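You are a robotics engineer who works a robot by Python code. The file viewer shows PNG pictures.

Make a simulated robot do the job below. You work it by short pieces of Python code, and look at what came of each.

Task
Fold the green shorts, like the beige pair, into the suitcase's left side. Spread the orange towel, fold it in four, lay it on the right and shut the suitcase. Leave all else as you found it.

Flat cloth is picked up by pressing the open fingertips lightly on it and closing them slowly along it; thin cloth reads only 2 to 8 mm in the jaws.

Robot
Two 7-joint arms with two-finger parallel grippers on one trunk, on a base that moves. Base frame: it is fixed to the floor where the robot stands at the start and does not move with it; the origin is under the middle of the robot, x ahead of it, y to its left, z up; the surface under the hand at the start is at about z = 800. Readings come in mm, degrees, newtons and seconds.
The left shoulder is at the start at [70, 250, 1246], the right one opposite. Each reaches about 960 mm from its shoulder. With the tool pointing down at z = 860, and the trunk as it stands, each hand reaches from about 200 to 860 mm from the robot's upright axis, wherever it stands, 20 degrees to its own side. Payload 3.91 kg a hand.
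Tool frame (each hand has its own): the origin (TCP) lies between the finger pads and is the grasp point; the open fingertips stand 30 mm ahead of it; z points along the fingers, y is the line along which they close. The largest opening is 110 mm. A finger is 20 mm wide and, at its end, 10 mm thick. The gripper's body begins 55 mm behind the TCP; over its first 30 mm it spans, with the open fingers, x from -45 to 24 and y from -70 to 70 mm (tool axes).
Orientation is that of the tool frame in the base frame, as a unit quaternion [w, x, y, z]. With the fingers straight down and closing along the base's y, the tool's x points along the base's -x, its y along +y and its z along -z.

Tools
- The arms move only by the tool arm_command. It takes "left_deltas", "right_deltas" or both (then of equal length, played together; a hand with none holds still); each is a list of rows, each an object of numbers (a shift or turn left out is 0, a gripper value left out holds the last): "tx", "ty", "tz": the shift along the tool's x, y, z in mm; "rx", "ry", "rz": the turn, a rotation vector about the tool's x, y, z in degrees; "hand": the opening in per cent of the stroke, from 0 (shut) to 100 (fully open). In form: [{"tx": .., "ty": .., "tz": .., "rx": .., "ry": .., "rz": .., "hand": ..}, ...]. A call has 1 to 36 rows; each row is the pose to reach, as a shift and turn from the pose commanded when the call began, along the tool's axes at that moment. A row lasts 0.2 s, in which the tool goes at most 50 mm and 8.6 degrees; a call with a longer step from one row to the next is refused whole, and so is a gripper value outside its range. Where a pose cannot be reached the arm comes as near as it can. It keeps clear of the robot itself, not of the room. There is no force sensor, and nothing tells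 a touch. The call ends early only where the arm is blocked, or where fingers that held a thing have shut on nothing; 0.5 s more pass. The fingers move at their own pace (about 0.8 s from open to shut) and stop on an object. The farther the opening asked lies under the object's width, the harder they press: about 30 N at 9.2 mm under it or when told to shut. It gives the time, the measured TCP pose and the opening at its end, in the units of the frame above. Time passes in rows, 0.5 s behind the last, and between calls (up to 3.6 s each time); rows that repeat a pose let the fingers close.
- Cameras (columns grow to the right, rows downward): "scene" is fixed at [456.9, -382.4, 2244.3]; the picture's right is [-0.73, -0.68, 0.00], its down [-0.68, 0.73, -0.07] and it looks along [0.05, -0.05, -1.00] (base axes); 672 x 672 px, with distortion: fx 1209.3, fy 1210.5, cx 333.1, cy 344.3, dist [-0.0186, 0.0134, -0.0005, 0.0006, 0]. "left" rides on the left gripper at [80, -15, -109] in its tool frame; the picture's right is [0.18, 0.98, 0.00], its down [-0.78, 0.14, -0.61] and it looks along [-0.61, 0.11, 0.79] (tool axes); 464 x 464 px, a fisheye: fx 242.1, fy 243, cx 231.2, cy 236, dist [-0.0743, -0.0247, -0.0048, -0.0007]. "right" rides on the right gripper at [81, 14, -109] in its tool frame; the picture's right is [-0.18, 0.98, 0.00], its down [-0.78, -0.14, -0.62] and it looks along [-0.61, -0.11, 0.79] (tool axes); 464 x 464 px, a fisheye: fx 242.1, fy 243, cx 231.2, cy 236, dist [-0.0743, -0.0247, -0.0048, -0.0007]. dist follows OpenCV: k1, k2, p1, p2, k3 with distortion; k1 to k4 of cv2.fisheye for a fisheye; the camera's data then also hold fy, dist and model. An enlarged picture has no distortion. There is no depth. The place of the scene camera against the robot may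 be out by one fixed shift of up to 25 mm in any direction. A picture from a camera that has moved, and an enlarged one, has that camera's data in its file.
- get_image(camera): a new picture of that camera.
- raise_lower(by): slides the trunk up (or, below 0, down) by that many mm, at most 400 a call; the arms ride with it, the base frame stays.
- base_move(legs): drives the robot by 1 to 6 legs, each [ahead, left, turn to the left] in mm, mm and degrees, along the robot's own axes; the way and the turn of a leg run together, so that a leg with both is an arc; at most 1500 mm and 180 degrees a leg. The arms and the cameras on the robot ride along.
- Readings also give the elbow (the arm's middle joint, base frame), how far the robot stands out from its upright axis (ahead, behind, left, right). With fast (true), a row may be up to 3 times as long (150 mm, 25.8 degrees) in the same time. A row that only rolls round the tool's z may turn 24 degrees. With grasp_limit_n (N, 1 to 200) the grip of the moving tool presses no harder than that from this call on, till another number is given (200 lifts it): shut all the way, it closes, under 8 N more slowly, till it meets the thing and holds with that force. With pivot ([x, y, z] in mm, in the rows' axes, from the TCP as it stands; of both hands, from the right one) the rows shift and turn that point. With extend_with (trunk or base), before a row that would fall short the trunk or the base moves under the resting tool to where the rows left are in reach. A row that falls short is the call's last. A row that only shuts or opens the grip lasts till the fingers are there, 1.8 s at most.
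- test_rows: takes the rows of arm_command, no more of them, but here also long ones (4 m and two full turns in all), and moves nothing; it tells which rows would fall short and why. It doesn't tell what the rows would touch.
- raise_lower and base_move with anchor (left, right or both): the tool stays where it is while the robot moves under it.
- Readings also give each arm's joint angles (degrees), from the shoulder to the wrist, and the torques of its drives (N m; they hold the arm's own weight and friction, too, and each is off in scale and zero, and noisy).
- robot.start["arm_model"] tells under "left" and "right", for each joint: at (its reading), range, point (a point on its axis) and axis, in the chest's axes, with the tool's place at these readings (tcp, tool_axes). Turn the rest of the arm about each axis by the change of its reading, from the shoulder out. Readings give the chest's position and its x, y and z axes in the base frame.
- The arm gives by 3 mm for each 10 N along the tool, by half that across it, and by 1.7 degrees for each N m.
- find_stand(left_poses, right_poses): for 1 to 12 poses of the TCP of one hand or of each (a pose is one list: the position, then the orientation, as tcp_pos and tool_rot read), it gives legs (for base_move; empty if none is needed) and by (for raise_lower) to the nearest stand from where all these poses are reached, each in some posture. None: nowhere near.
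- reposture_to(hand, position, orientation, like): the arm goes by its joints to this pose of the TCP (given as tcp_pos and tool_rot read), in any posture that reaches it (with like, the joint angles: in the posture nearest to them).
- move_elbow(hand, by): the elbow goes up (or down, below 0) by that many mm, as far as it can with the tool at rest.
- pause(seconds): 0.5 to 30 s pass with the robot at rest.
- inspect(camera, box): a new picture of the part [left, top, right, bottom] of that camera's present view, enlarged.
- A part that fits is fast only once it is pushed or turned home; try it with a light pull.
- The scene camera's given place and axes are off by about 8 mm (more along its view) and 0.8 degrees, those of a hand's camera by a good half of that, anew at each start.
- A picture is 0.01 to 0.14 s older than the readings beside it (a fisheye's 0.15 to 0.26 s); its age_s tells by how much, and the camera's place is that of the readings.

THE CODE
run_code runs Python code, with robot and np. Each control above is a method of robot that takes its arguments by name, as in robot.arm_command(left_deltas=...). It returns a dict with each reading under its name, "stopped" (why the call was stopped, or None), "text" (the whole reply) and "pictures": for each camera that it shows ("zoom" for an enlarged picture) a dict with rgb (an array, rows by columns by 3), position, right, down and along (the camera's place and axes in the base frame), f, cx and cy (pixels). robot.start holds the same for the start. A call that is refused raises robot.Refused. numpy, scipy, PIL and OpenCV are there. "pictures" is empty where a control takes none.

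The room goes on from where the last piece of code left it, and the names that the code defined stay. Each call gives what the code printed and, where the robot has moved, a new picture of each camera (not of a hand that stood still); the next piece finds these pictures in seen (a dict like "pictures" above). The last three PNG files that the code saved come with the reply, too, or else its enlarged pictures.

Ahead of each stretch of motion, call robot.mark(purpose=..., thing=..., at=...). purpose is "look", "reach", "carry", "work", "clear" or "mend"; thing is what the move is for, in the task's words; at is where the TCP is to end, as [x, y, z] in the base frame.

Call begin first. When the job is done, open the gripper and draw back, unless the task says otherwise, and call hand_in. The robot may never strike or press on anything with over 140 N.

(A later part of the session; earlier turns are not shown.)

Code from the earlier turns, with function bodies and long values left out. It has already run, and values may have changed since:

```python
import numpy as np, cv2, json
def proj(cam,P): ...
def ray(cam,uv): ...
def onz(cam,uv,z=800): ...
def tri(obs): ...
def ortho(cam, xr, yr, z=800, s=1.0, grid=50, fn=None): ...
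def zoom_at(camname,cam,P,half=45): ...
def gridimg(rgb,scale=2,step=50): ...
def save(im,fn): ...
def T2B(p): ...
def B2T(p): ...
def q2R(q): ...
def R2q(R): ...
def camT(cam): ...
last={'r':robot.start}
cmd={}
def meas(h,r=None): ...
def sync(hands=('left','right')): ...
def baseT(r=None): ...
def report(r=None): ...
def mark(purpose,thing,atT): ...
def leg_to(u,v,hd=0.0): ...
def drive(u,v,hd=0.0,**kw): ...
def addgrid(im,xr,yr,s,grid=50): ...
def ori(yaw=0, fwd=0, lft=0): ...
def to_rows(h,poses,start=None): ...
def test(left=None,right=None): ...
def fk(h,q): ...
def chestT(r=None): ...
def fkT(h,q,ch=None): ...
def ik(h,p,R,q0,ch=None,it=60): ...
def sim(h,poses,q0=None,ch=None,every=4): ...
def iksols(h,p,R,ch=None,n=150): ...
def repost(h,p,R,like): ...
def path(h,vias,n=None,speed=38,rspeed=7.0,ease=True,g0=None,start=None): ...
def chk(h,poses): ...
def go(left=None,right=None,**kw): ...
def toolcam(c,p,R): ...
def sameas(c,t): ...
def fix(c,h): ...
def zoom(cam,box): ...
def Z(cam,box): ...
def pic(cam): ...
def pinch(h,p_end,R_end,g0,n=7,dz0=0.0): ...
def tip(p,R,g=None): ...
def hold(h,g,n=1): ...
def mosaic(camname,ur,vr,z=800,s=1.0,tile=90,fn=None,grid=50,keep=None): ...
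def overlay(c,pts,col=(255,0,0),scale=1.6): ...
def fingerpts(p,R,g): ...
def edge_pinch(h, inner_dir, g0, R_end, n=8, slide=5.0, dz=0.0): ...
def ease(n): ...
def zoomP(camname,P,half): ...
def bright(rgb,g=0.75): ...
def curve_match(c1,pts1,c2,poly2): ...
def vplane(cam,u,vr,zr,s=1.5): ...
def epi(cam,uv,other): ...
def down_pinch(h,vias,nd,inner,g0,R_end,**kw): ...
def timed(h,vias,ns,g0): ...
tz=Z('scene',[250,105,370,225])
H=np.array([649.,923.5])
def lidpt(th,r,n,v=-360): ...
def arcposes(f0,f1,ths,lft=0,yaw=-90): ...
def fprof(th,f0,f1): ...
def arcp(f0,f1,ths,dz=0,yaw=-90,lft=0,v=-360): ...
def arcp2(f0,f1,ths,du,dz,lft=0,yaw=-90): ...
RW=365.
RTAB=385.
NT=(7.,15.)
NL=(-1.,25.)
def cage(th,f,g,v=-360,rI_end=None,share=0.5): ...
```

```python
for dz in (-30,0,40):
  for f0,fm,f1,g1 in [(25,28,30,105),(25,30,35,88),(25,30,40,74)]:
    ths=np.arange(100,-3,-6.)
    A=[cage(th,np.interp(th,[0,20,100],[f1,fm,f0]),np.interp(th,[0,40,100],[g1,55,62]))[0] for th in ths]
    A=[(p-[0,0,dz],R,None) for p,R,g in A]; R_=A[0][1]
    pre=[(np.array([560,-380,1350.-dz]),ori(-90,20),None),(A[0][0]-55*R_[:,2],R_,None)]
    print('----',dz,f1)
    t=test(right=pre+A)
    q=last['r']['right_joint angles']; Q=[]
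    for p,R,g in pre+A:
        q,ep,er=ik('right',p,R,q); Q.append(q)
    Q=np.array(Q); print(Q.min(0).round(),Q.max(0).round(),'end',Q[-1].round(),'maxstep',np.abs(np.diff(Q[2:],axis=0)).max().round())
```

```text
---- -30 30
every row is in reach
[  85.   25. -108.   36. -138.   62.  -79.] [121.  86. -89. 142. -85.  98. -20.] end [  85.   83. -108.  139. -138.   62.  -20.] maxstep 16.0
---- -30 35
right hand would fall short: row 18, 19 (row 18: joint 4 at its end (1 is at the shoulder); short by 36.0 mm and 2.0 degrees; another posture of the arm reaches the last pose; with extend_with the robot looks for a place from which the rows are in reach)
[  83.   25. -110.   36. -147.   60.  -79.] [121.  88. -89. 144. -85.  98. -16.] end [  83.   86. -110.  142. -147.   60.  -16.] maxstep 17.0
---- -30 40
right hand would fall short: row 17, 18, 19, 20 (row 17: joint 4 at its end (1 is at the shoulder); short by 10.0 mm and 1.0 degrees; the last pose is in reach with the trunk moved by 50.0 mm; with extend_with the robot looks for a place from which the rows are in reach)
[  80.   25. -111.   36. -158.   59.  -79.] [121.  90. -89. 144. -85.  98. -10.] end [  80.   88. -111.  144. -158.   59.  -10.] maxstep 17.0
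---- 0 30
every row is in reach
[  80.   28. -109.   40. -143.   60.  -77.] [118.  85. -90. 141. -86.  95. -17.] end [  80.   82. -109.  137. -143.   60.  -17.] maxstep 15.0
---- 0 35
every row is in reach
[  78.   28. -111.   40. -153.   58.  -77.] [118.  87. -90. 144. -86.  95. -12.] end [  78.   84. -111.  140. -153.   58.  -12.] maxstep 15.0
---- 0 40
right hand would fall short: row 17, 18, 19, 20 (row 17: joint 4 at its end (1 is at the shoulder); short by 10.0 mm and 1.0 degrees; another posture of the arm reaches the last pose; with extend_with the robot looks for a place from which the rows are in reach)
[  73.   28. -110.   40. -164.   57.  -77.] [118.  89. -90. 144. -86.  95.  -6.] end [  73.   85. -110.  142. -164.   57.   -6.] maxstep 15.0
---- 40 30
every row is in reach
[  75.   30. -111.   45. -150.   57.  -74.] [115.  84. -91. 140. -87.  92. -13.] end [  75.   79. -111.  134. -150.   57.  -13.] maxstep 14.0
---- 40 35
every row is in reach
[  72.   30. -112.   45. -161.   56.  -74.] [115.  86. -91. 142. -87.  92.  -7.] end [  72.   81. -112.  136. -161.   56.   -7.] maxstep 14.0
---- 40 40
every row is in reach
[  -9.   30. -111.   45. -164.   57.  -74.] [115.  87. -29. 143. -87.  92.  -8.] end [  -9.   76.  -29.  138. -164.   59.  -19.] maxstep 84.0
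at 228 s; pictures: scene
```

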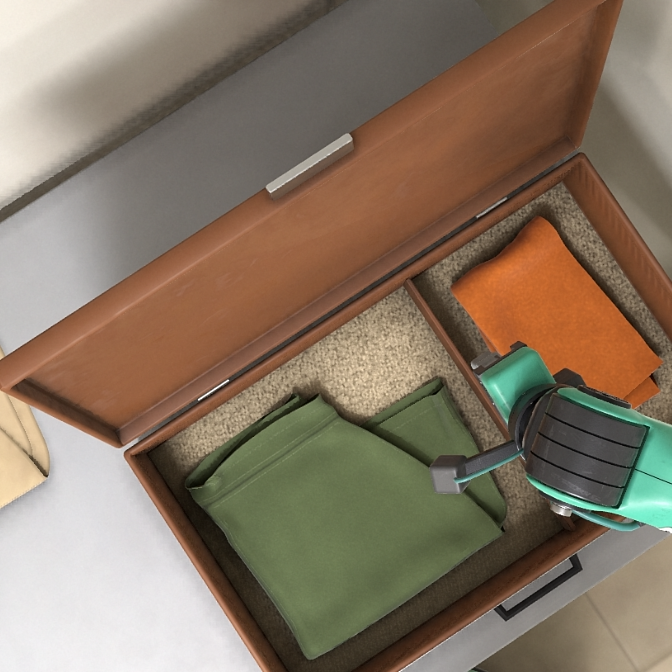

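```python
def tolid(P,th):
    t=np.radians(th); er=np.array([-np.cos(t),np.sin(t)]); en=np.array([np.sin(t),np.cos(t)])
    d=np.array([P[0],P[2]])-H; return np.array([d@er,d@en])
(pS,RS,gS),tips,play=cage(100,23,68); print(pS,tips,play)
pre=pS-66*RS[:,2]
P=path('right',[(np.array([560,-380,1318.]),ori(-90,19),62),(pre,RS,68)],speed=36)
for p,R,g in P:
    O=p+30*R[:,2]+g/2*R[:,1]*np.sign(R[0,1]); I=p+30*R[:,2]-g/2*R[:,1]*np.sign(R[0,1])
    print(p.round(),tolid(O,100).round(),tolid(I,100).round())
t=test(right=P)
ok='every row' in t['text'] and all((tolid(p+30*R[:,2]+(g/2+10)*R[:,1],100)[1]<-20) or tolid(p+30*R[:,2]+g/2*R[:,1],100)[0]>398 for p,R,g in P)
print(ok)
if ok:
    mark('reach','suitcase lid',pS)
    go(right=P)
```

```text
[ 725.75468706 -360.         1274.14110458] (np.float64(314.96454561897815), np.float64(2.5247938102873313), np.float64(352.0), np.float64(59.55439243057617)) 46.247883710116625
[ 487. -398. 1215.] [ 244. -172.] [ 220. -223.]
[ 499. -394. 1246.] [ 277. -165.] [ 252. -216.]
[ 517. -389. 1280.] [ 315. -152.] [ 288. -205.]
[ 538. -385. 1305.] [ 344. -135.] [ 316. -188.]
[ 561. -380. 1318.] [ 363. -113.] [ 332. -167.]
[ 589. -375. 1325.] [375. -87.] [ 343. -142.]
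[ 621. -370. 1330.] [387. -55.] [ 353. -110.]
[ 658. -365. 1334.] [398. -18.] [362. -75.]
[ 686. -362. 1335.] [404.   9.] [368. -48.]
[ 700. -360. 1335.] [407.  24.] [370. -33.]
every row is in reach
False
at 228 s; pictures: scene
```

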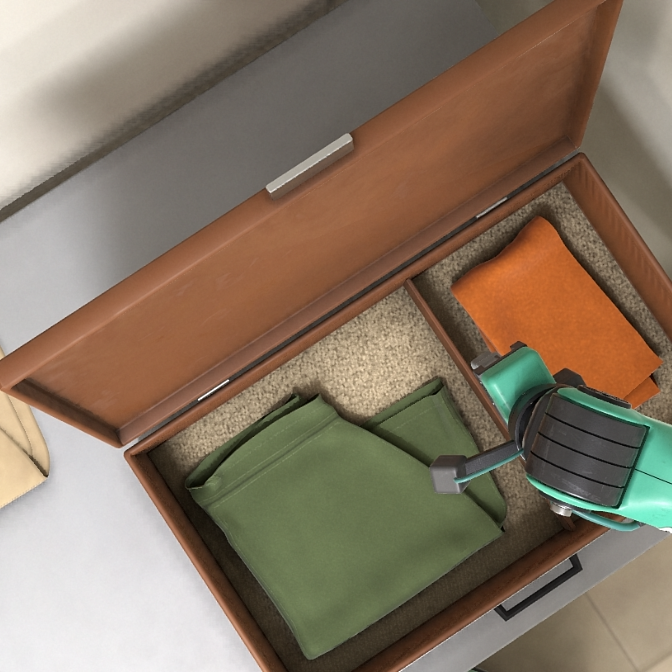

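```python
def cage(th,f,g,v=-360,rI_end=None,share=0.5):
    rho=np.radians(f-(90-th)); y=np.array([np.sin(rho),np.cos(rho)])
    rI_end=rI_end or RW+7.5
    rO=RW-13; rI=min(rO-g*np.sin(rho),rI_end); rO=rI+g*np.sin(rho); t=np.tan(rho)
    cI=[NT[0]+(RTAB-rI)*t, NT[0]+(max(RW,rI)-rI)*t]
    if rI<RW+3: cI+= [NL[0]+(RW-rI)*t, NL[0]]
    nI=min(cI)
    nO=max(NT[1]+(RTAB-rO)*t, NL[1]+(RW-rO)*t, NL[1])
    play=g*np.cos(rho)-(nO-nI); nIt=nI-share*play
    c=np.array([rI,nIt])+y*g/2
    return tip(lidpt(th,c[0],c[1],v),ori(-90,f),g),np.round([rI,nIt,rO,nIt+g*np.cos(rho)],1),round(play,1)
(pS,RS,gS),tips,play=cage(100,23,72); print(pS,tips,play)
pre=pS-70*RS[:,2]
P=path('right',[(np.array([560,-380,1328.]),ori(-90,19),64),(pre,RS,72)],speed=36)
ok=True
for p,R,g in P:
    O=tolid(p+30*R[:,2]+g/2*R[:,1],100); I=tolid(p+30*R[:,2]-g/2*R[:,1],100)
    print(p.round(),O.round(),I.round()); ok&=(O[1]<-35 or O[0]>400) and I[1]<-20
t=test(right=P); ok&='every row' in t['text']
print(ok)
if ok:
    mark('reach','suitcase lid',pS)
    go(right=P)
```

```text
[ 712.44359516 -360.         1275.38212728] [312.8 -12.5 352.   47.9] 23.0
[ 486. -398. 1216.] [ 244. -173.] [ 221. -224.]
[ 496. -395. 1248.] [ 279. -168.] [ 253. -220.]
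[ 512. -391. 1283.] [ 317. -157.] [ 290. -210.]
[ 532. -386. 1310.] [ 348. -141.] [ 319. -196.]
[ 553. -381. 1326.] [ 369. -122.] [ 338. -177.]
[ 578. -376. 1332.] [380. -97.] [ 347. -154.]
[ 609. -371. 1336.] [391. -67.] [ 356. -125.]
[ 644. -366. 1339.] [401. -32.] [364. -91.]
[ 671. -362. 1340.] [408.  -4.] [369. -64.]
[ 685. -360. 1340.] [411.  10.] [371. -51.]
every row is in reach
True
R (np.float64(38.8), np.float64(1.1), 10)
t 231.4 stopped: None base [-133.7  -13.9    1. ] chest z 1249.2
  left [ 437.5  335.2 1089.8] z [ 0. -0. -1.] y [-0.24 -0.97  0.  ] w 69.7  d=[ 0.1  1.2 -0.3] da=0.1
     q [104.2, 59.1, -103.6, 103.9, -83.4, 86.6, 28.7] tq [18.36, -3.22, 9.51, -1.61, -0.02, -0.05, -0.08] elbow [ 147.  573. 1299.]
  right [ 684.7 -359.9 1340.7] z [ 0.39  0.   -0.92] y [0.92 0.   0.39] w 73.1  d=[-0.4  0.1  0.9] da=0.2
     q [113.0, 31.4, -91.9, 47.8, -89.0, 88.2, -73.0] tq [28.22, -6.23, 4.92, -1.49, -0.14, -0.63, -0.02] elbow [ 269. -450. 1386.]
at 231 s; pictures: scene, right
```

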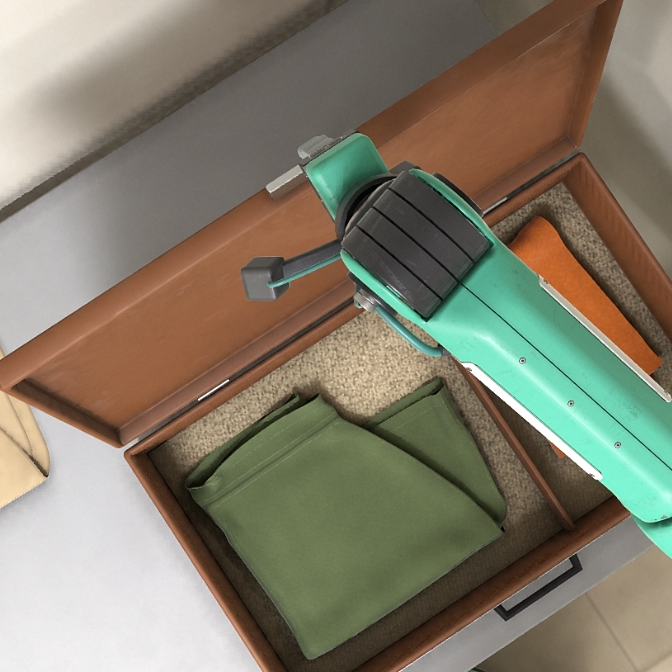

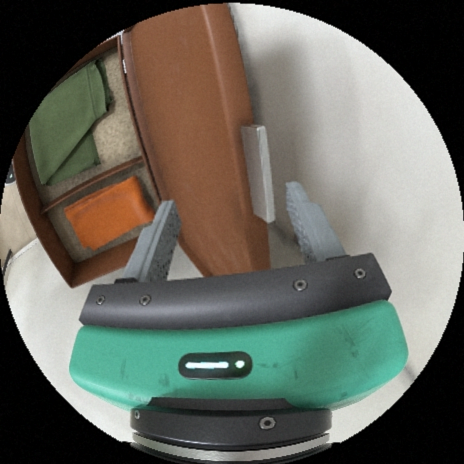

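```python
hz=Z('right',[195,105,325,235])
im=hz['rgb'].copy()
def box(th,r0,r1,n0,n1,v0,v1): return [lidpt(th,r,n,v) for r in (r0,r1) for n in (n0,n1) for v in (v0,v1)]
for P_ in box(100,RW,RTAB,NT[0],NT[1],-321,-400):
    uv=proj(hz,P_); cv2.circle(im,(int(round(uv[0])),int(round(uv[1]))),2,(255,0,0),-1)
for v in range(-280,-441,-20):
  for n in NL:
    uv=proj(hz,lidpt(100,RW,n,v)); cv2.circle(im,(int(round(uv[0])),int(round(uv[1]))),2,(0,255,0),-1)
p,R=meas('right')[:2]
for s in (-1,1):
  for x in (-10,10):
    uv=proj(hz,p+R@np.array([x,s*73.1/2,30])); cv2.circle(im,(int(round(uv[0])),int(round(uv[1]))),2,(0,0,255),-1)
save(im,'hz.png'); save(gridimg(bright(hz['rgb']),1),'hz2.png')
print(hz['rgb'].shape,hz['position'])
```

```text
(464, 464, 3) [ 654.42306418 -280.18658075 1446.61242562]
at 231 s; pictures: hz.png, hz2.png
```

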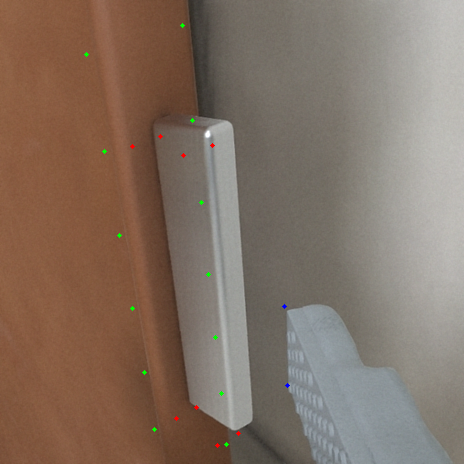

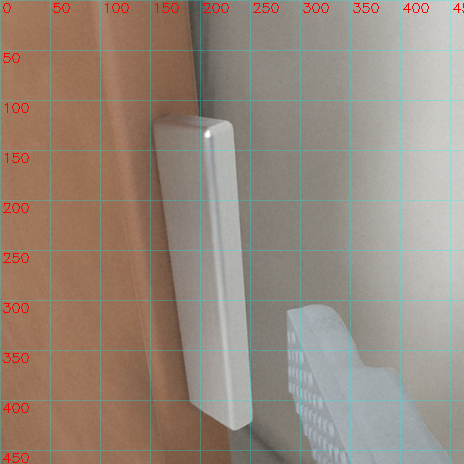

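```python
prs={'L top in':((113,490),(208,133)),'L top out':((86,460),(233,122)),'L base in':((135,539),(152,123)),'R top in':((574,197),(233,431)),'R base in':((582,248),(190,402)),'R top out':((553,155),(253,420))}
for k,(a,b) in prs.items():
    o=tri([(tz,a),(hz,b)]); P_=o[0] if isinstance(o,tuple) else o
    print(k,o,tolid(P_,100).round(1))
# model fit with hand camera only: tab 80 long, along v (skew 0.7deg)
from scipy.optimize import least_squares
def model(x,L):
    r0,r1,n0,n1,vl=x; sk=np.tan(np.radians(0.7))
    f=lambda r,n,v: lidpt(100,r,n,v)+np.array([-(v+360)*sk,0,0])
    return {'L top in':f(r1,n0,vl),'L top out':f(r1,n1,vl),'L base in':f(r0,n0,vl),'R top in':f(r1,n0,vl-L),'R base in':f(r0,n0,vl-L),'R top out':f(r1,n1,vl-L)}
for L in (78,79,80):
    s=least_squares(lambda x: np.concatenate([proj(hz,model(x,L)[k])-prs[k][1] for k in prs]),[365,385,7,15,-321]); print(L,s.x.round(1),np.abs(s.fun).max().round(1))
    print([ (proj(tz,model(s.x,L)[k])-prs[k][0]).round() for k in prs])
```

```text
L top in (array([ 723. , -318.6, 1310.2]), array([3.4, 3.4])) [393.7   5.7]
L top out (array([ 728. , -317.6, 1312. ]), array([3.3, 3.3])) [396.3  10.3]
L base in (array([ 719.7, -318.7, 1289.3]), array([3.6, 3.6])) [372.5   6.1]
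R top in (array([ 725.4, -398.3, 1301.7]), array([2.8, 2.8])) [385.7   9.6]
R base in (array([ 722.8, -398.5, 1280.1]), array([2.8, 2.8])) [364.   10.8]
R top out (array([ 732.8, -399.1, 1299.9]), array([3.2, 3.2])) [385.2  17.2]
78 [ 368.9  389.5   10.8   17.7 -316.8] 4.2
[array([-48.,  -8.]), array([-46., -17.]), array([-48.,  -8.]), array([-46., -17.]), array([-42., -13.]), array([-52., -13.])]
79 [ 367.   387.9   12.    19.  -317.2] 4.2
[array([-48., -13.]), array([-47., -22.]), array([-48., -12.]), array([-41., -25.]), array([-37., -20.]), array([-47., -21.])]
80 [ 365.1  386.3   13.2   20.3 -317.7] 4.2
[array([-48., -18.]), array([-47., -27.]), array([-47., -16.]), array([-36., -33.]), array([-32., -27.]), array([-42., -30.])]
at 231 s; pictures: none, as the robot has not moved
```

```python
RW=366.; RTAB=387.; NT=(10.,18.); NL=(1.,27.)
fP=lambda th: float(np.interp(th,[0,20,100],[34,28,23]))
gP=lambda th: float(np.interp(th,[-5,0,10,20,35,50,80,100],[98,96,80,66,56,52,56,72]))
for th in (100,90,80,70,60,50,40,30,20,15,10,5,0):
    (p,R,g),tips,play=cage(th,fP(th),gP(th)); print(th,p.round(),round(fP(th)),round(g),tips,play)
s0=pic('scene')
pS,RS,gS=cage(100,23,72)[0]
P1=path('right',[(pS,RS,72)],n=4)
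w=[0.15,0.5,0.85,1.0]; p0=cmd['right'][0]
P1=[(p0+(pS-p0)*a,RS,72) for a in w]
ths=[99,97.5,95.5,93,90,86.5,83,80,78,77]
P2=[cage(th,fP(th),gP(th))[0] for th in ths]
t=test(right=P1+P2); print(chk('right',P1+P2))
if 'every row' in t['text']:
    mark('work','suitcase lid',P2[-1][0])
    go(right=P1+P2)
```

```text
100 [ 715. -360. 1276.] 23 72 [313.8  -9.7 353.   50.7] 21.3
90 [ 654. -360. 1291.] 24 64 [327.4 -12.4 353.   46.3] 26.8
80 [ 592. -360. 1294.] 24 56 [339.2 -11.5 353.   42.8] 25.0
70 [ 530. -360. 1285.] 25 55 [348.4 -12.7 353.   41.8] 27.4
60 [ 470. -360. 1265.] 26 53 [357.2 -12.9 353.   40.2] 26.5
50 [ 416. -360. 1235.] 26 52 [365.5 -11.3 353.   39.2] 24.4
40 [ 368. -360. 1195.] 27 55 [373.5  -9.5 351.9  40.7] 27.4
30 [ 333. -360. 1141.] 27 59 [373.5 -10.8 341.5  39.2] 24.3
20 [ 309. -360. 1082.] 28 66 [373.5 -12.1 329.3  36.9] 19.9
15 [ 302. -360. 1051.] 30 73 [373.5 -14.  321.4  37.2] 20.4
10 [ 297. -360. 1019.] 31 80 [373.5 -15.5 313.1  37. ] 20.0
5 [ 296. -360.  988.] 32 88 [373.5 -17.1 303.7  36.5] 19.0
0 [ 299. -360.  957.] 34 96 [373.5 -18.3 293.9  35.3] 16.7
every row is in reach
(np.float64(24.8), np.float64(0.2), 14)
R (np.float64(24.8), np.float64(0.2), 14)
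t 235.1 stopped: None base [-133.8  -13.9    1. ] chest z 1248.4
  left [ 437.5  334.8 1089.9] z [ 0. -0. -1.] y [-0.24 -0.97  0.  ] w 69.7  d=[ 0.1  0.8 -0.2] da=0.1
     q [104.3, 59.1, -103.6, 103.8, -83.3, 86.6, 28.7] tq [18.58, -3.06, 9.28, -1.67, -0.02, -0.07, -0.07] elbow [ 147.  573. 1299.]
  right [ 573.3 -360.1 1293. ] z [ 0.41  0.   -0.91] y [0.91 0.   0.41] w 55.9  d=[ 0.  -0.1  0.2] da=0.2
     q [113.6, 50.3, -92.5, 84.5, -90.5, 86.9, -55.1] tq [22.34, -8.86, 7.11, -2.04, -0.34, -0.52, 0.11] elbow [ 195. -555. 1356.]
at 235 s; pictures: scene, right
```

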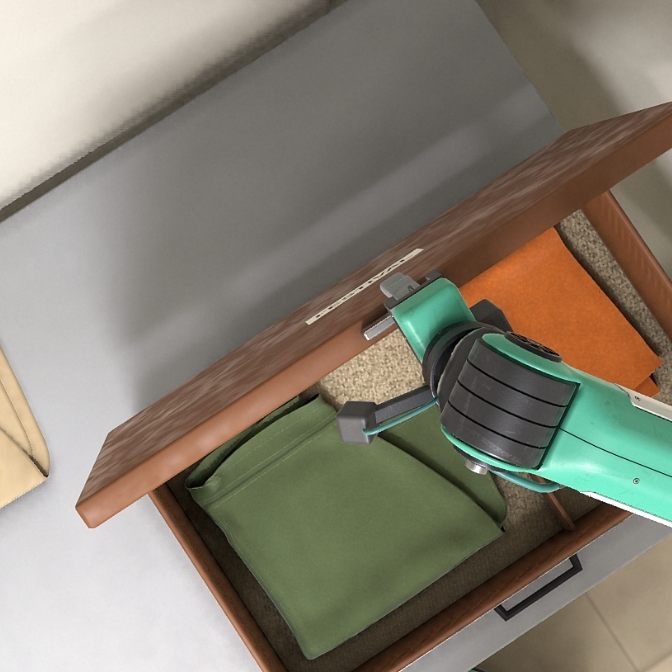

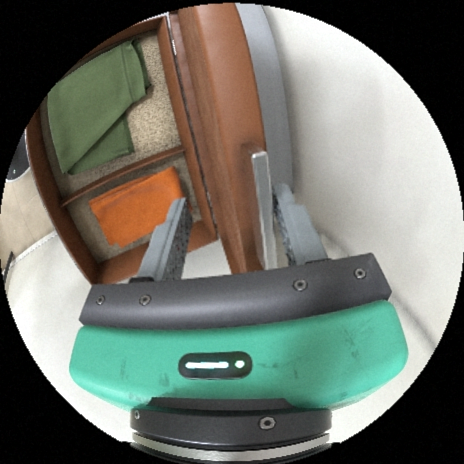

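```python
def look_tab(th,box=[170,120,310,260],fn='hz.png'):
    hz=Z('right',box); im=bright(hz['rgb']).copy()
    for P_ in [lidpt(th,r,n,v) for r in (RW,RTAB) for n in NT for v in (-318,-398)]:
        uv=proj(hz,P_); cv2.circle(im,(int(round(uv[0])),int(round(uv[1]))),2,(255,0,0),-1)
    for v in range(-280,-441,-20):
      for n in NL:
        uv=proj(hz,lidpt(th,RW,n,v)); cv2.circle(im,(int(round(uv[0])),int(round(uv[1]))),2,(0,255,0),-1)
    p,R=meas('right')[:2]; g=last['r']['right_gripper_width']
    for s in (-1,1):
      for x in (-10,10):
        uv=proj(hz,p+R@np.array([x,s*g/2,30])); cv2.circle(im,(int(round(uv[0])),int(round(uv[1]))),2,(0,0,255),-1)
    save(gridimg(im,1),fn); return hz
hz=look_tab(79)
```

```text
at 235 s; pictures: hz.png
```

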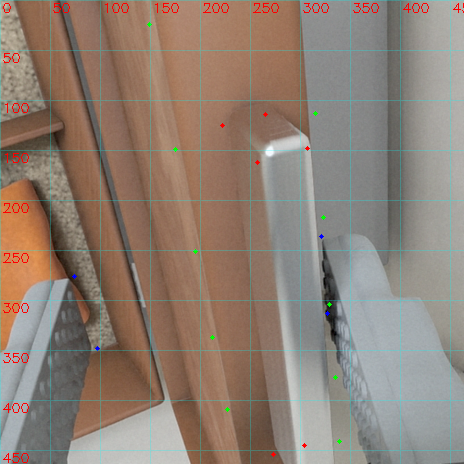

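```python
RW=367.; RTAB=388.
gP=lambda th: float(np.interp(th,[-5,0,10,20,35,50,80,100],[98,96,80,66,56,56,56,72]))
w=np.ones(15); w[0]=0.35; w[1]=0.7; w[-1]=0.3; w[-2]=0.6; w[-3]=0.85
ths=77-(77-18)*np.cumsum(w)/w.sum()
P2=[cage(th,fP(th),gP(th))[0] for th in ths]
for th in ths: print(round(th,1),cage(th,fP(th),gP(th))[1:])
t=test(right=P2); print(chk('right',P2))
if 'every row' in t['text']:
    mark('work','suitcase lid',P2[-1][0])
    go(right=P2)
    hz=look_tab(17,[130,130,300,300])
```

```text
75.4 (array([344.3, -12.4, 354. ,  42.7]), np.float64(26.9))
72.2 (array([347.3, -13. , 354. ,  42.6]), np.float64(28.0))
67.6 (array([351.5, -13.7, 354. ,  42.3]), np.float64(29.4))
62.9 (array([355.7, -14.2, 354. ,  41.8]), np.float64(29.6))
58.3 (array([359.9, -14.2, 354. ,  41.5]), np.float64(28.9))
53.7 (array([364.1, -13.8, 354. ,  41.3]), np.float64(28.6))
49.1 (array([368.2, -13.1, 354. ,  41.1]), np.float64(28.2))
44.5 (array([372.3, -10.7, 354. ,  42.3]), np.float64(30.5))
39.9 (array([374.5, -10.1, 352.3,  41.3]), np.float64(28.6))
35.3 (array([374.5,  -9.8, 348.5,  39.8]), np.float64(25.5))
30.7 (array([374.5, -10.7, 343.3,  39.3]), np.float64(24.5))
26.1 (array([374.5, -11.4, 337.8,  38.5]), np.float64(23.0))
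22.1 (array([374.5, -11.9, 333. ,  37.6]), np.float64(21.1))
19.4 (array([374.5, -12.3, 329.4,  37. ]), np.float64(20.0))
18.0 (array([374.5, -12.9, 327.2,  37.1]), np.float64(20.2))
every row is in reach
(np.float64(29.9), np.float64(0.4), 15)
R (np.float64(29.9), np.float64(0.4), 15)
t 238.6 stopped: None base [-133.8  -13.9    1. ] chest z 1248.4
  left [ 437.4  334.8 1090. ] z [ 0. -0. -1.] y [-0.24 -0.97  0.  ] w 69.7  d=[ 0.   0.7 -0.1] da=0.1
     q [104.2, 58.9, -103.6, 103.4, -83.3, 86.6, 28.5] tq [18.63, -3.38, 9.35, -1.67, -0.02, -0.03, -0.08] elbow [ 148.  572. 1299.]
  right [ 302.8 -360.1 1069. ] z [ 0.48  0.   -0.88] y [ 0.88 -0.    0.48] w 67.4  d=[-1.9 -0.1 -0.8] da=0.1
     q [96.6, 86.4, -99.4, 143.1, -117.1, 73.1, -28.2] tq [9.9, -5.09, 6.15, -0.46, -1.13, -0.7, 0.19] elbow [  -6. -661. 1251.]
at 239 s; pictures: scene, right, hz.png
```

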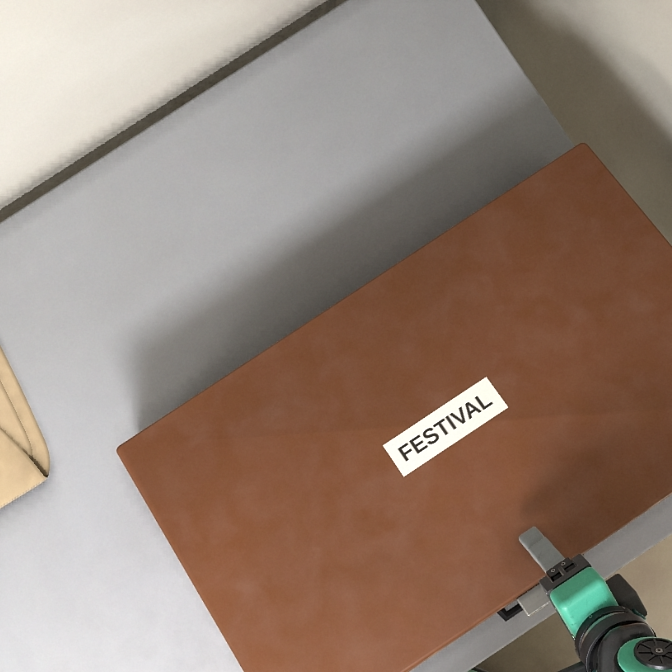

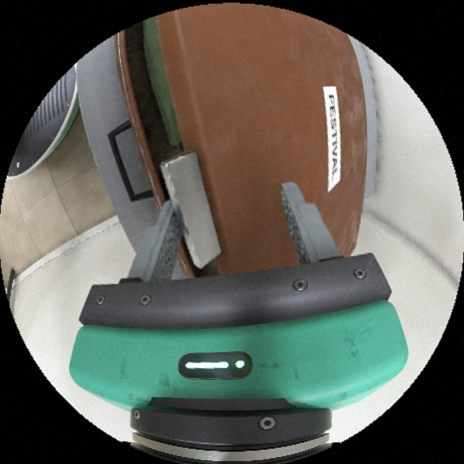

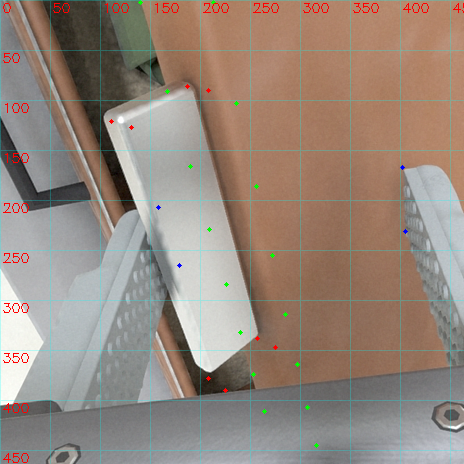

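```python
obs={'Ltip':(120,117),'Lbase':(190,84),'Rtip':(211,373),'Rbase':(260,336)}
def model(x,L):
    th,r0,r1,vl=x; sk=np.tan(np.radians(0.7))
    f=lambda r,v: lidpt(th,r,18,v)+np.array([-(v+360)*sk,0,0])
    return {'Ltip':f(r1,vl),'Lbase':f(r0,vl),'Rtip':f(r1,vl-L),'Rbase':f(r0,vl-L)}
for L in (78,80):
    s=least_squares(lambda x: np.concatenate([proj(hz,model(x,L)[k])-obs[k] for k in obs]),[16,366,387,-318]); print(L,s.x.round(1),np.abs(s.fun).max().round(1))
p,R=meas('right')[:2]; g=last['r']['right_gripper_width']
I=p+30*R[:,2]-g/2*R[:,1]; O=p+30*R[:,2]+g/2*R[:,1]
print('I',I.round(1),tolid(I,16.3).round(1),'O',tolid(O,16.3).round(1))
hz2=Z('right',[90,60,230,240])
im=bright(hz2['rgb']).copy()
for v in range(-220,-441,-20):
    for u,c in ((287,(255,0,0)),(296,(0,255,0))):
        uv=proj(hz2,np.array([u,v,920.])); cv2.circle(im,(int(round(uv[0])),int(round(uv[1]))),2,c,-1)
save(gridimg(im,1),'hz2.png')
```

```text
78 [  16.2  367.5  386.9 -316.9] 3.5
80 [  15.8  365.6  385.4 -317.9] 3.4
I [ 287.7 -360.1 1026.5] [375.7  -2.6] O [328.1  45.1]
at 239 s; pictures: hz2.png
```

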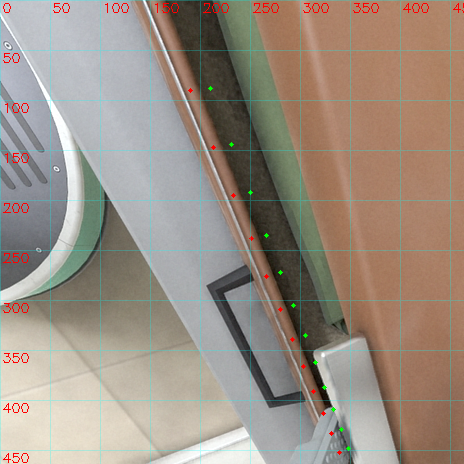

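```python
RW=366.5; RTAB=386.
ths=[17,15,12.3,9.5,6.8,4.5,2.8,1.5,0.3]
P3=[cage(th,fP(th),gP(th),rI_end=373.5)[0] for th in ths]
p,R,g=P3[-1]; O=p+30*R[:,2]+g/2*R[:,1]; print(O,g)
dz=O[2]-948.5
P3+=[(p-[0,0,dz*a],R,g) for a in (0.45,0.8,1.0)]
for p,R,g in P3: print(p.round(1),round(g),(p+30*R[:,2]-g/2*R[:,1]).round(1),(p+30*R[:,2]+g/2*R[:,1]).round(1))
t=test(right=P3); print(chk('right',P3))
if 'every row' in t['text']:
    mark('work','suitcase lid',P3[-1][0])
    go(right=P3)
    hz=look_tab(0,[120,110,320,310])
```

```text
[ 354.68672801 -360.          961.20038251] 95.52
[ 304.3 -360.  1063.7] 70 [ 288.1 -360.  1020.5] [ 349.5 -360.  1054.4]
[ 301.7 -360.  1051.3] 73 [ 284.7 -360.  1007.2] [ 348.3 -360.  1043.1]
[ 299.  -360.  1034.4] 77 [ 281.  -360.   989.1] [ 347.3 -360.  1027.9]
[ 297.2 -360.  1016.8] 81 [ 278.1 -360.   970.3] [ 347.3 -360.  1012.1]
[ 296.5 -360.   999.9] 85 [ 276.2 -360.   951.9] [ 348.5 -360.   997. ]
[ 296.6 -360.   985.5] 89 [ 275.4 -360.   936.3] [ 350.1 -360.   984.2]
[ 297.  -360.   974.9] 92 [ 275.1 -360.   924.8] [ 351.7 -360.   974.8]
[ 297.6 -360.   966.9] 94 [ 275.2 -360.   916. ] [ 353.2 -360.   967.7]
[ 298.3 -360.   959.5] 96 [ 275.4 -360.   907.9] [ 354.7 -360.   961.2]
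[ 298.3 -360.   953.7] 96 [ 275.4 -360.   902.2] [ 354.7 -360.   955.5]
[ 298.3 -360.   949.3] 96 [ 275.4 -360.   897.8] [ 354.7 -360.   951. ]
[ 298.3 -360.   946.8] 96 [ 275.4 -360.   895.2] [ 354.7 -360.   948.5]
every row is in reach
(np.float64(17.7), np.float64(0.8), 12)
R (np.float64(17.7), np.float64(0.8), 12)
t 241.4 stopped: None base [-133.7  -13.9    1. ] chest z 1249.8
  left [ 437.7  334.7 1090. ] z [ 0. -0. -1.] y [-0.24 -0.97  0.  ] w 69.7  d=[ 0.3  0.7 -0.1] da=0.1
     q [104.1, 59.0, -103.7, 103.5, -83.4, 86.4, 28.6] tq [18.52, -3.88, 9.39, -1.95, 0.03, -0.03, -0.1] elbow [ 148.  572. 1300.]
  right [ 298.3 -359.7  946.4] z [ 0.56  0.   -0.83] y [0.83 0.   0.56] w 94.1  d=[-0.   0.3 -0.4] da=0.2
     q [82.4, 83.4, -114.1, 140.2, -151.2, 58.8, -12.5] tq [8.76, -0.48, 4.43, 3.28, -0.63, -0.46, 0.15] elbow [  10. -658. 1234.]
at 241 s; pictures: scene, right, hz.png
```

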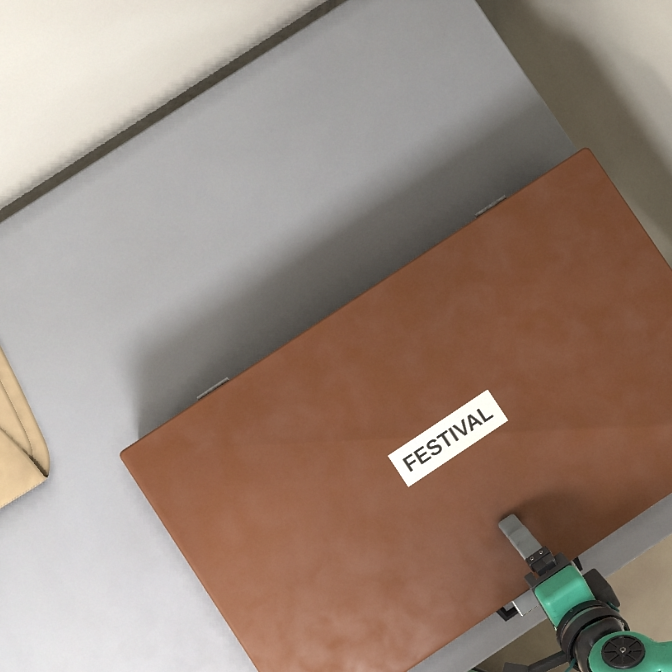

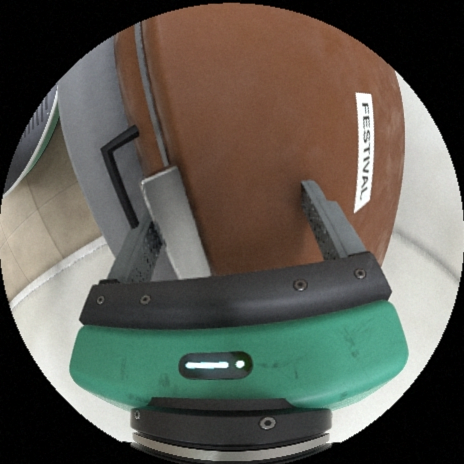

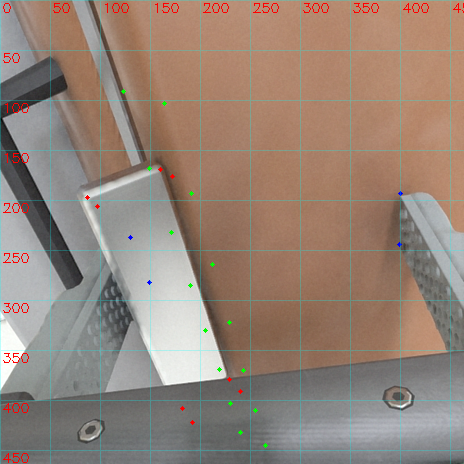

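```python
obs2={'Ltip':(88,192),'Lbase':(163,165)}
s=least_squares(lambda x: np.concatenate([proj(hz,model([x[0],366.5,386.2,x[1]],79)[k])-obs2[k] for k in obs2]),[0,-317]); print(s.x.round(2),s.fun.round(1))
hz3=Z('right',[110,20,220,190]); save(bright(hz3['rgb']),'hz3.png')
sz=Z('scene',[90,400,290,600]); save(sz['rgb'],'sz.png')
sz2=Z('scene',[440,470,640,670]); save(sz2['rgb'],'sz2.png')
```

```text
[-2.2000e-01 -3.1502e+02] [-2.1  2.   1.  -1.4]
at 241 s; pictures: hz3.png, sz.png, sz2.png
```

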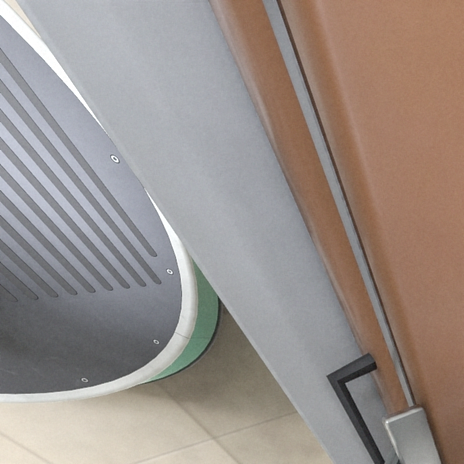

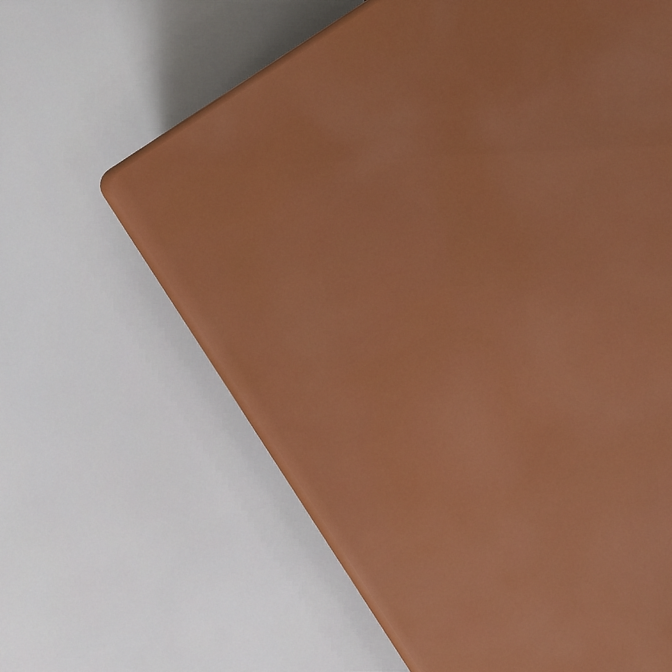

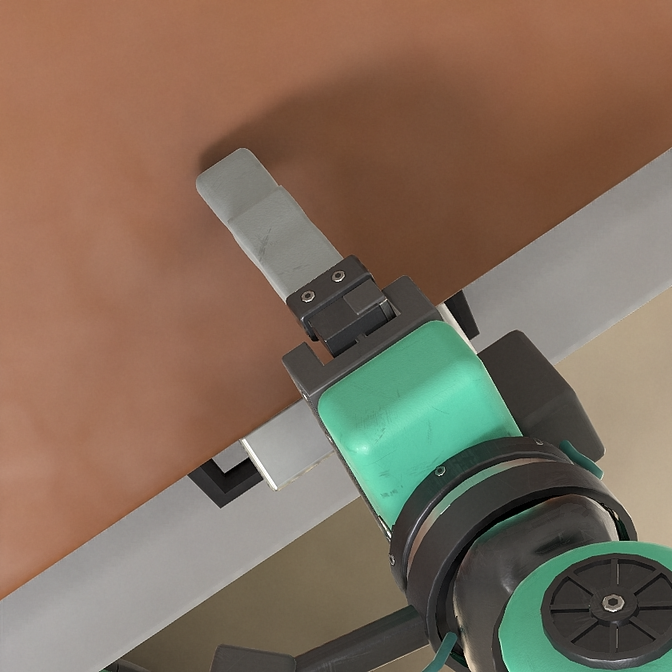

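```python
print(tri([(hz2,(207,285)),(hz3,(329,374))]))
print(tri([(hz2,(249,266)),(hz3,(370,353))]))
seam0=Z('right',[130,90,190,150]); save(bright(seam0['rgb']),'seam0.png')
lab0=Z('scene',[370,370,530,500])
```

```text
(array([ 251.2, -300.3,  861.3]), array([0.6, 0.6]))
(array([ 285.2, -296.7,  839. ]), array([0.3, 0.3]))
at 241 s; pictures: seam0.png
```

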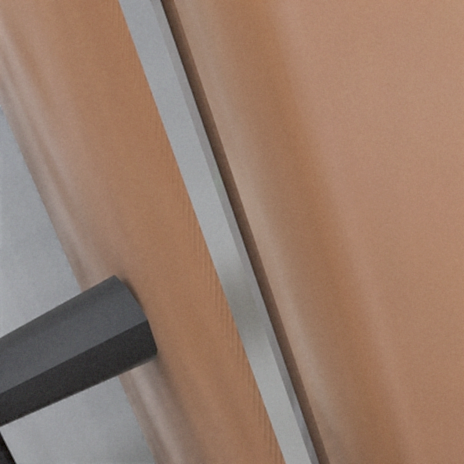

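```python
p,R=cmd['right']
P4=[(p-[0,0,d],R,None) for d in (2.5,5.5,8)]
t=test(right=P4)
mark('work','suitcase lid',P4[-1][0])
go(right=P4)
seam1=Z('right',[130,90,190,150]); save(bright(seam1['rgb']),'seam1.png')
lab1=Z('scene',[370,370,530,500])
a=cv2.cvtColor(lab0['rgb'],cv2.COLOR_RGB2GRAY).astype(np.float32); b=cv2.cvtColor(lab1['rgb'],cv2.COLOR_RGB2GRAY).astype(np.float32)
print(a.shape,cv2.phaseCorrelate(a,b))
```

```text
every row is in reach
R (np.float64(3.0), 0, 3)
t 242.1 stopped: None base [-133.8  -13.9    1. ] chest z 1250.1
  left [ 436.9  334.8 1090.1] z [ 0. -0. -1.] y [-0.24 -0.97  0.  ] w 69.7  d=[-0.5  0.8  0. ] da=0.1
     q [104.0, 58.9, -103.7, 103.5, -83.4, 86.4, 28.5] tq [18.42, -3.42, 9.31, -1.73, -0.02, -0.13, -0.1] elbow [ 148.  572. 1300.]
  right [ 297.6 -360.2  943.2] z [ 0.57 -0.   -0.82] y [ 0.82 -0.    0.57] w 94.8  d=[-0.7 -0.2  4.4] da=0.9
     q [81.5, 83.3, -114.3, 139.9, -153.4, 58.2, -11.3] tq [5.58, -1.85, 0.9, 3.2, 0.65, -0.56, -0.04] elbow [  10. -658. 1233.]
(672, 672) ((0.5027174539295061, 0.5024943354894162), 1.008452222115055)
at 242 s; pictures: scene, right, seam1.png
```

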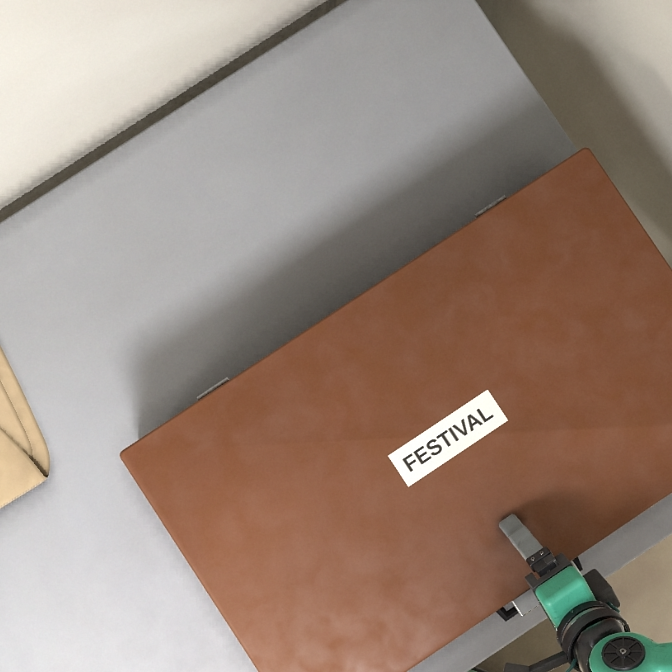

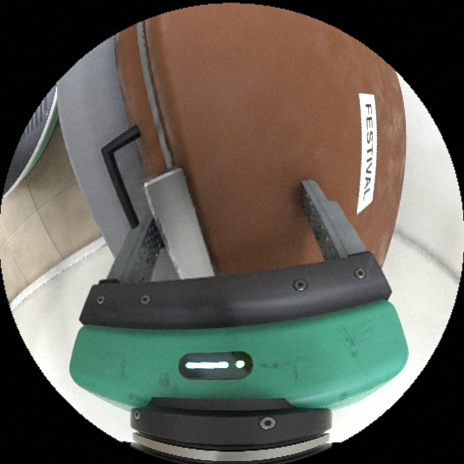

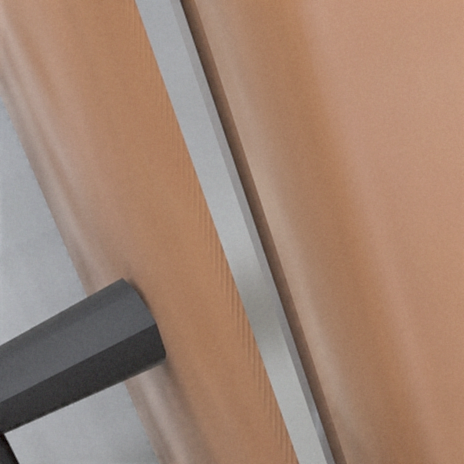

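```python
g=95.
def fromO(u,z,f):
    R=ori(-90,f); return (np.array([u,-360,z])-g/2*R[:,1]-30*R[:,2],R,None)
P5=timed('right',[fromO(351,953,31),fromO(343,980,21),fromO(345,1050,10),fromO(365,1100,5)],[1,2,3,3],g)
for p,R,_ in P5:
    I=p+30*R[:,2]-g/2*R[:,1]; 
    uu=I[0]-(934-I[2])*R[0,2]/-R[2,2] if I[2]<934 else I[0]
    print(p.round(),I.round(),'pad u at tab',round(uu,1))
t=test(right=P5); print(chk('right',P5)); sim('right',P5,every=3)
if 'every row' in t['text']:
    mark('clear','suitcase lid',P5[-1][0])
    go(right=P5)
    lab2=Z('scene',[370,370,530,500])
    c=cv2.cvtColor(lab2['rgb'],cv2.COLOR_RGB2GRAY).astype(np.float32)
    print(cv2.phaseCorrelate(a[100:450,80:560].copy(),c[100:450,80:560].copy()))
    s1=pic('scene'); st=robot.start['pictures']['scene']['rgb']
    save(np.hstack([st,s1['rgb']]),'cmp.png')
```

```text
[ 295. -360.  954.] [ 270. -360.  904.] pad u at tab 251.6
[ 291. -360.  971.] [ 261. -360.  924.] pad u at tab 255.9
[ 288. -360.  991.] [ 254. -360.  946.] pad u at tab 254.3
[ 289. -360. 1017.] [ 252. -360.  974.] pad u at tab 252.2
[ 290. -360. 1046.] [ 251. -360. 1005.] pad u at tab 251.4
[ 293. -360. 1071.] [ 251. -360. 1034.] pad u at tab 251.4
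[ 298. -360. 1092.] [ 255. -360. 1055.] pad u at tab 255.0
[ 305. -360. 1110.] [ 262. -360. 1075.] pad u at tab 261.7
[ 315. -360. 1126.] [ 270. -360. 1092.] pad u at tab 270.4
every row is in reach
(np.float64(29.1), np.float64(5.0), 9)
right 2 [ 288. -360.  991.] [  94.   83. -111.  139. -122.   68.  -26.] err 0.0 0.0 elbow [  12. -656. 1249.]
right 5 [ 293. -360. 1071.] [ 106.   80. -106.  135.  -96.   82.  -34.] err 0.0 0.0 elbow [  31. -651. 1271.]
right 8 [ 315. -360. 1126.] [ 112.   75. -103.  128.  -85.   90.  -37.] err 0.0 0.0 elbow [  59. -642. 1293.]
R (np.float64(29.1), np.float64(5.0), 9)
t 244.4 stopped: None base [-133.7  -13.9    1. ] chest z 1250.3
  left [ 437.3  334.7 1089.9] z [ 0. -0. -1.] y [-0.24 -0.97  0.  ] w 69.7  d=[-0.1  0.7 -0.2] da=0.0
     q [103.8, 59.0, -103.3, 103.6, -83.6, 86.6, 28.6] tq [18.95, -3.11, 9.47, -1.44, 0.02, -0.05, -0.02] elbow [ 148.  572. 1299.]
  right [ 315.3 -359.8 1126.4] z [ 0.08 -0.   -1.  ] y [ 1.   -0.    0.08] w 94.1  d=[0.2 0.2 0.7] da=0.2
     q [106.8, 75.7, -96.7, 128.5, -84.8, 92.1, -36.4] tq [12.67, -6.94, 6.0, -1.17, -0.04, -0.22, 0.01] elbow [  62. -645. 1283.]
((0.004316800660490117, 0.0038464318871263004), 1.0083450550503201)
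at 244 s; pictures: scene, right, cmp.png
```

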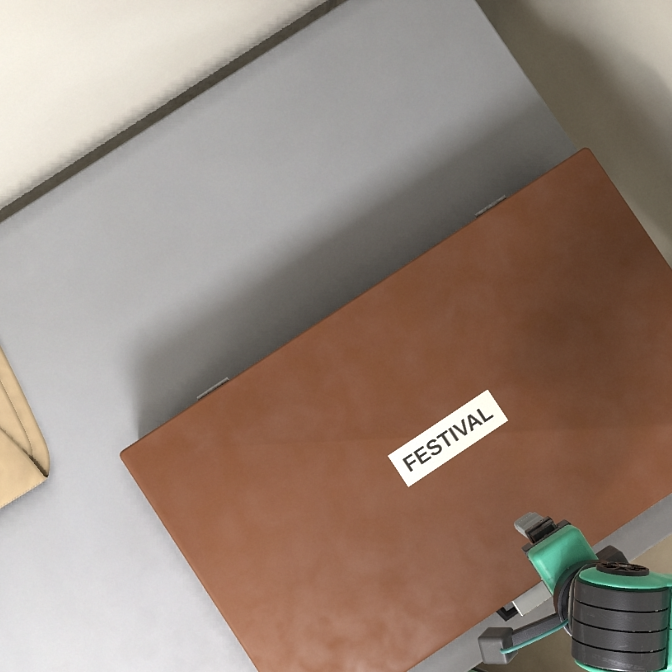

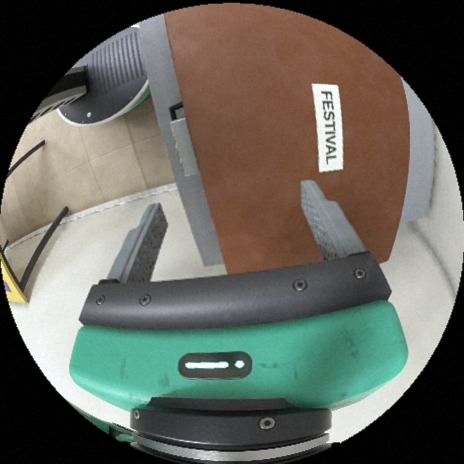

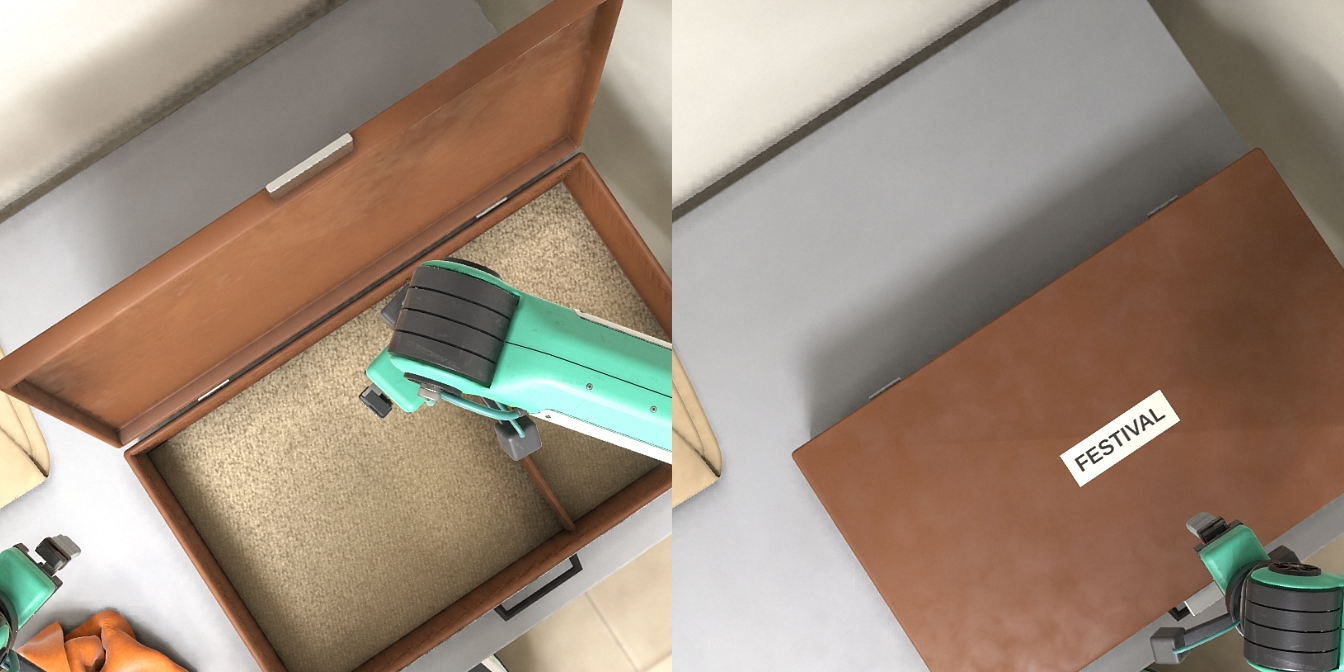

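```python
l=pic('left'); save(l['rgb'],'l.png')
pts=np.array([[287,-52,920],[645,-52,920],[287,-52,948],[645,-52,948],[287,-52,802],[645,-52,802.]])
uv=proj(l,pts); print(uv.round())
x0,y0=uv.min(0)-15; x1,y1=uv.max(0)+15
try:
    lz=Z('left',[int(max(0,x0)),int(max(0,y0)),int(min(463,x1)),int(min(463,y1))]); save(bright(lz['rgb']),'lz.png')
except Exception as e: print(e)
```

```text
[[422. 232.]
 [423.  84.]
 [428. 241.]
 [427.  90.]
 [398. 202.]
 [400.  69.]]
at 244 s; pictures: l.png, lz.png
```

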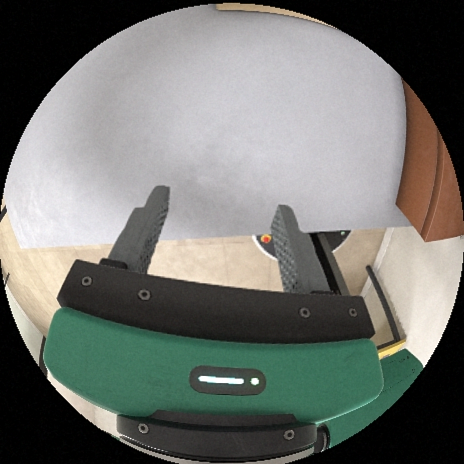

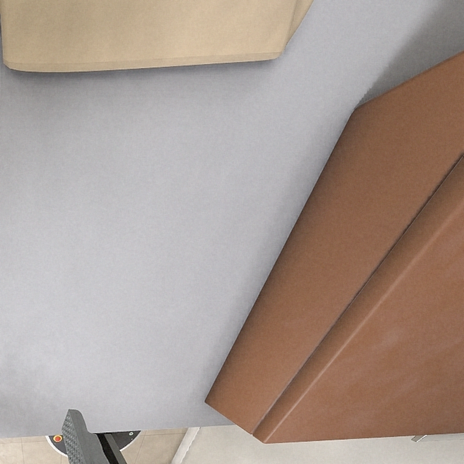

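Request:
hand_in()

```text
Handed in.
```

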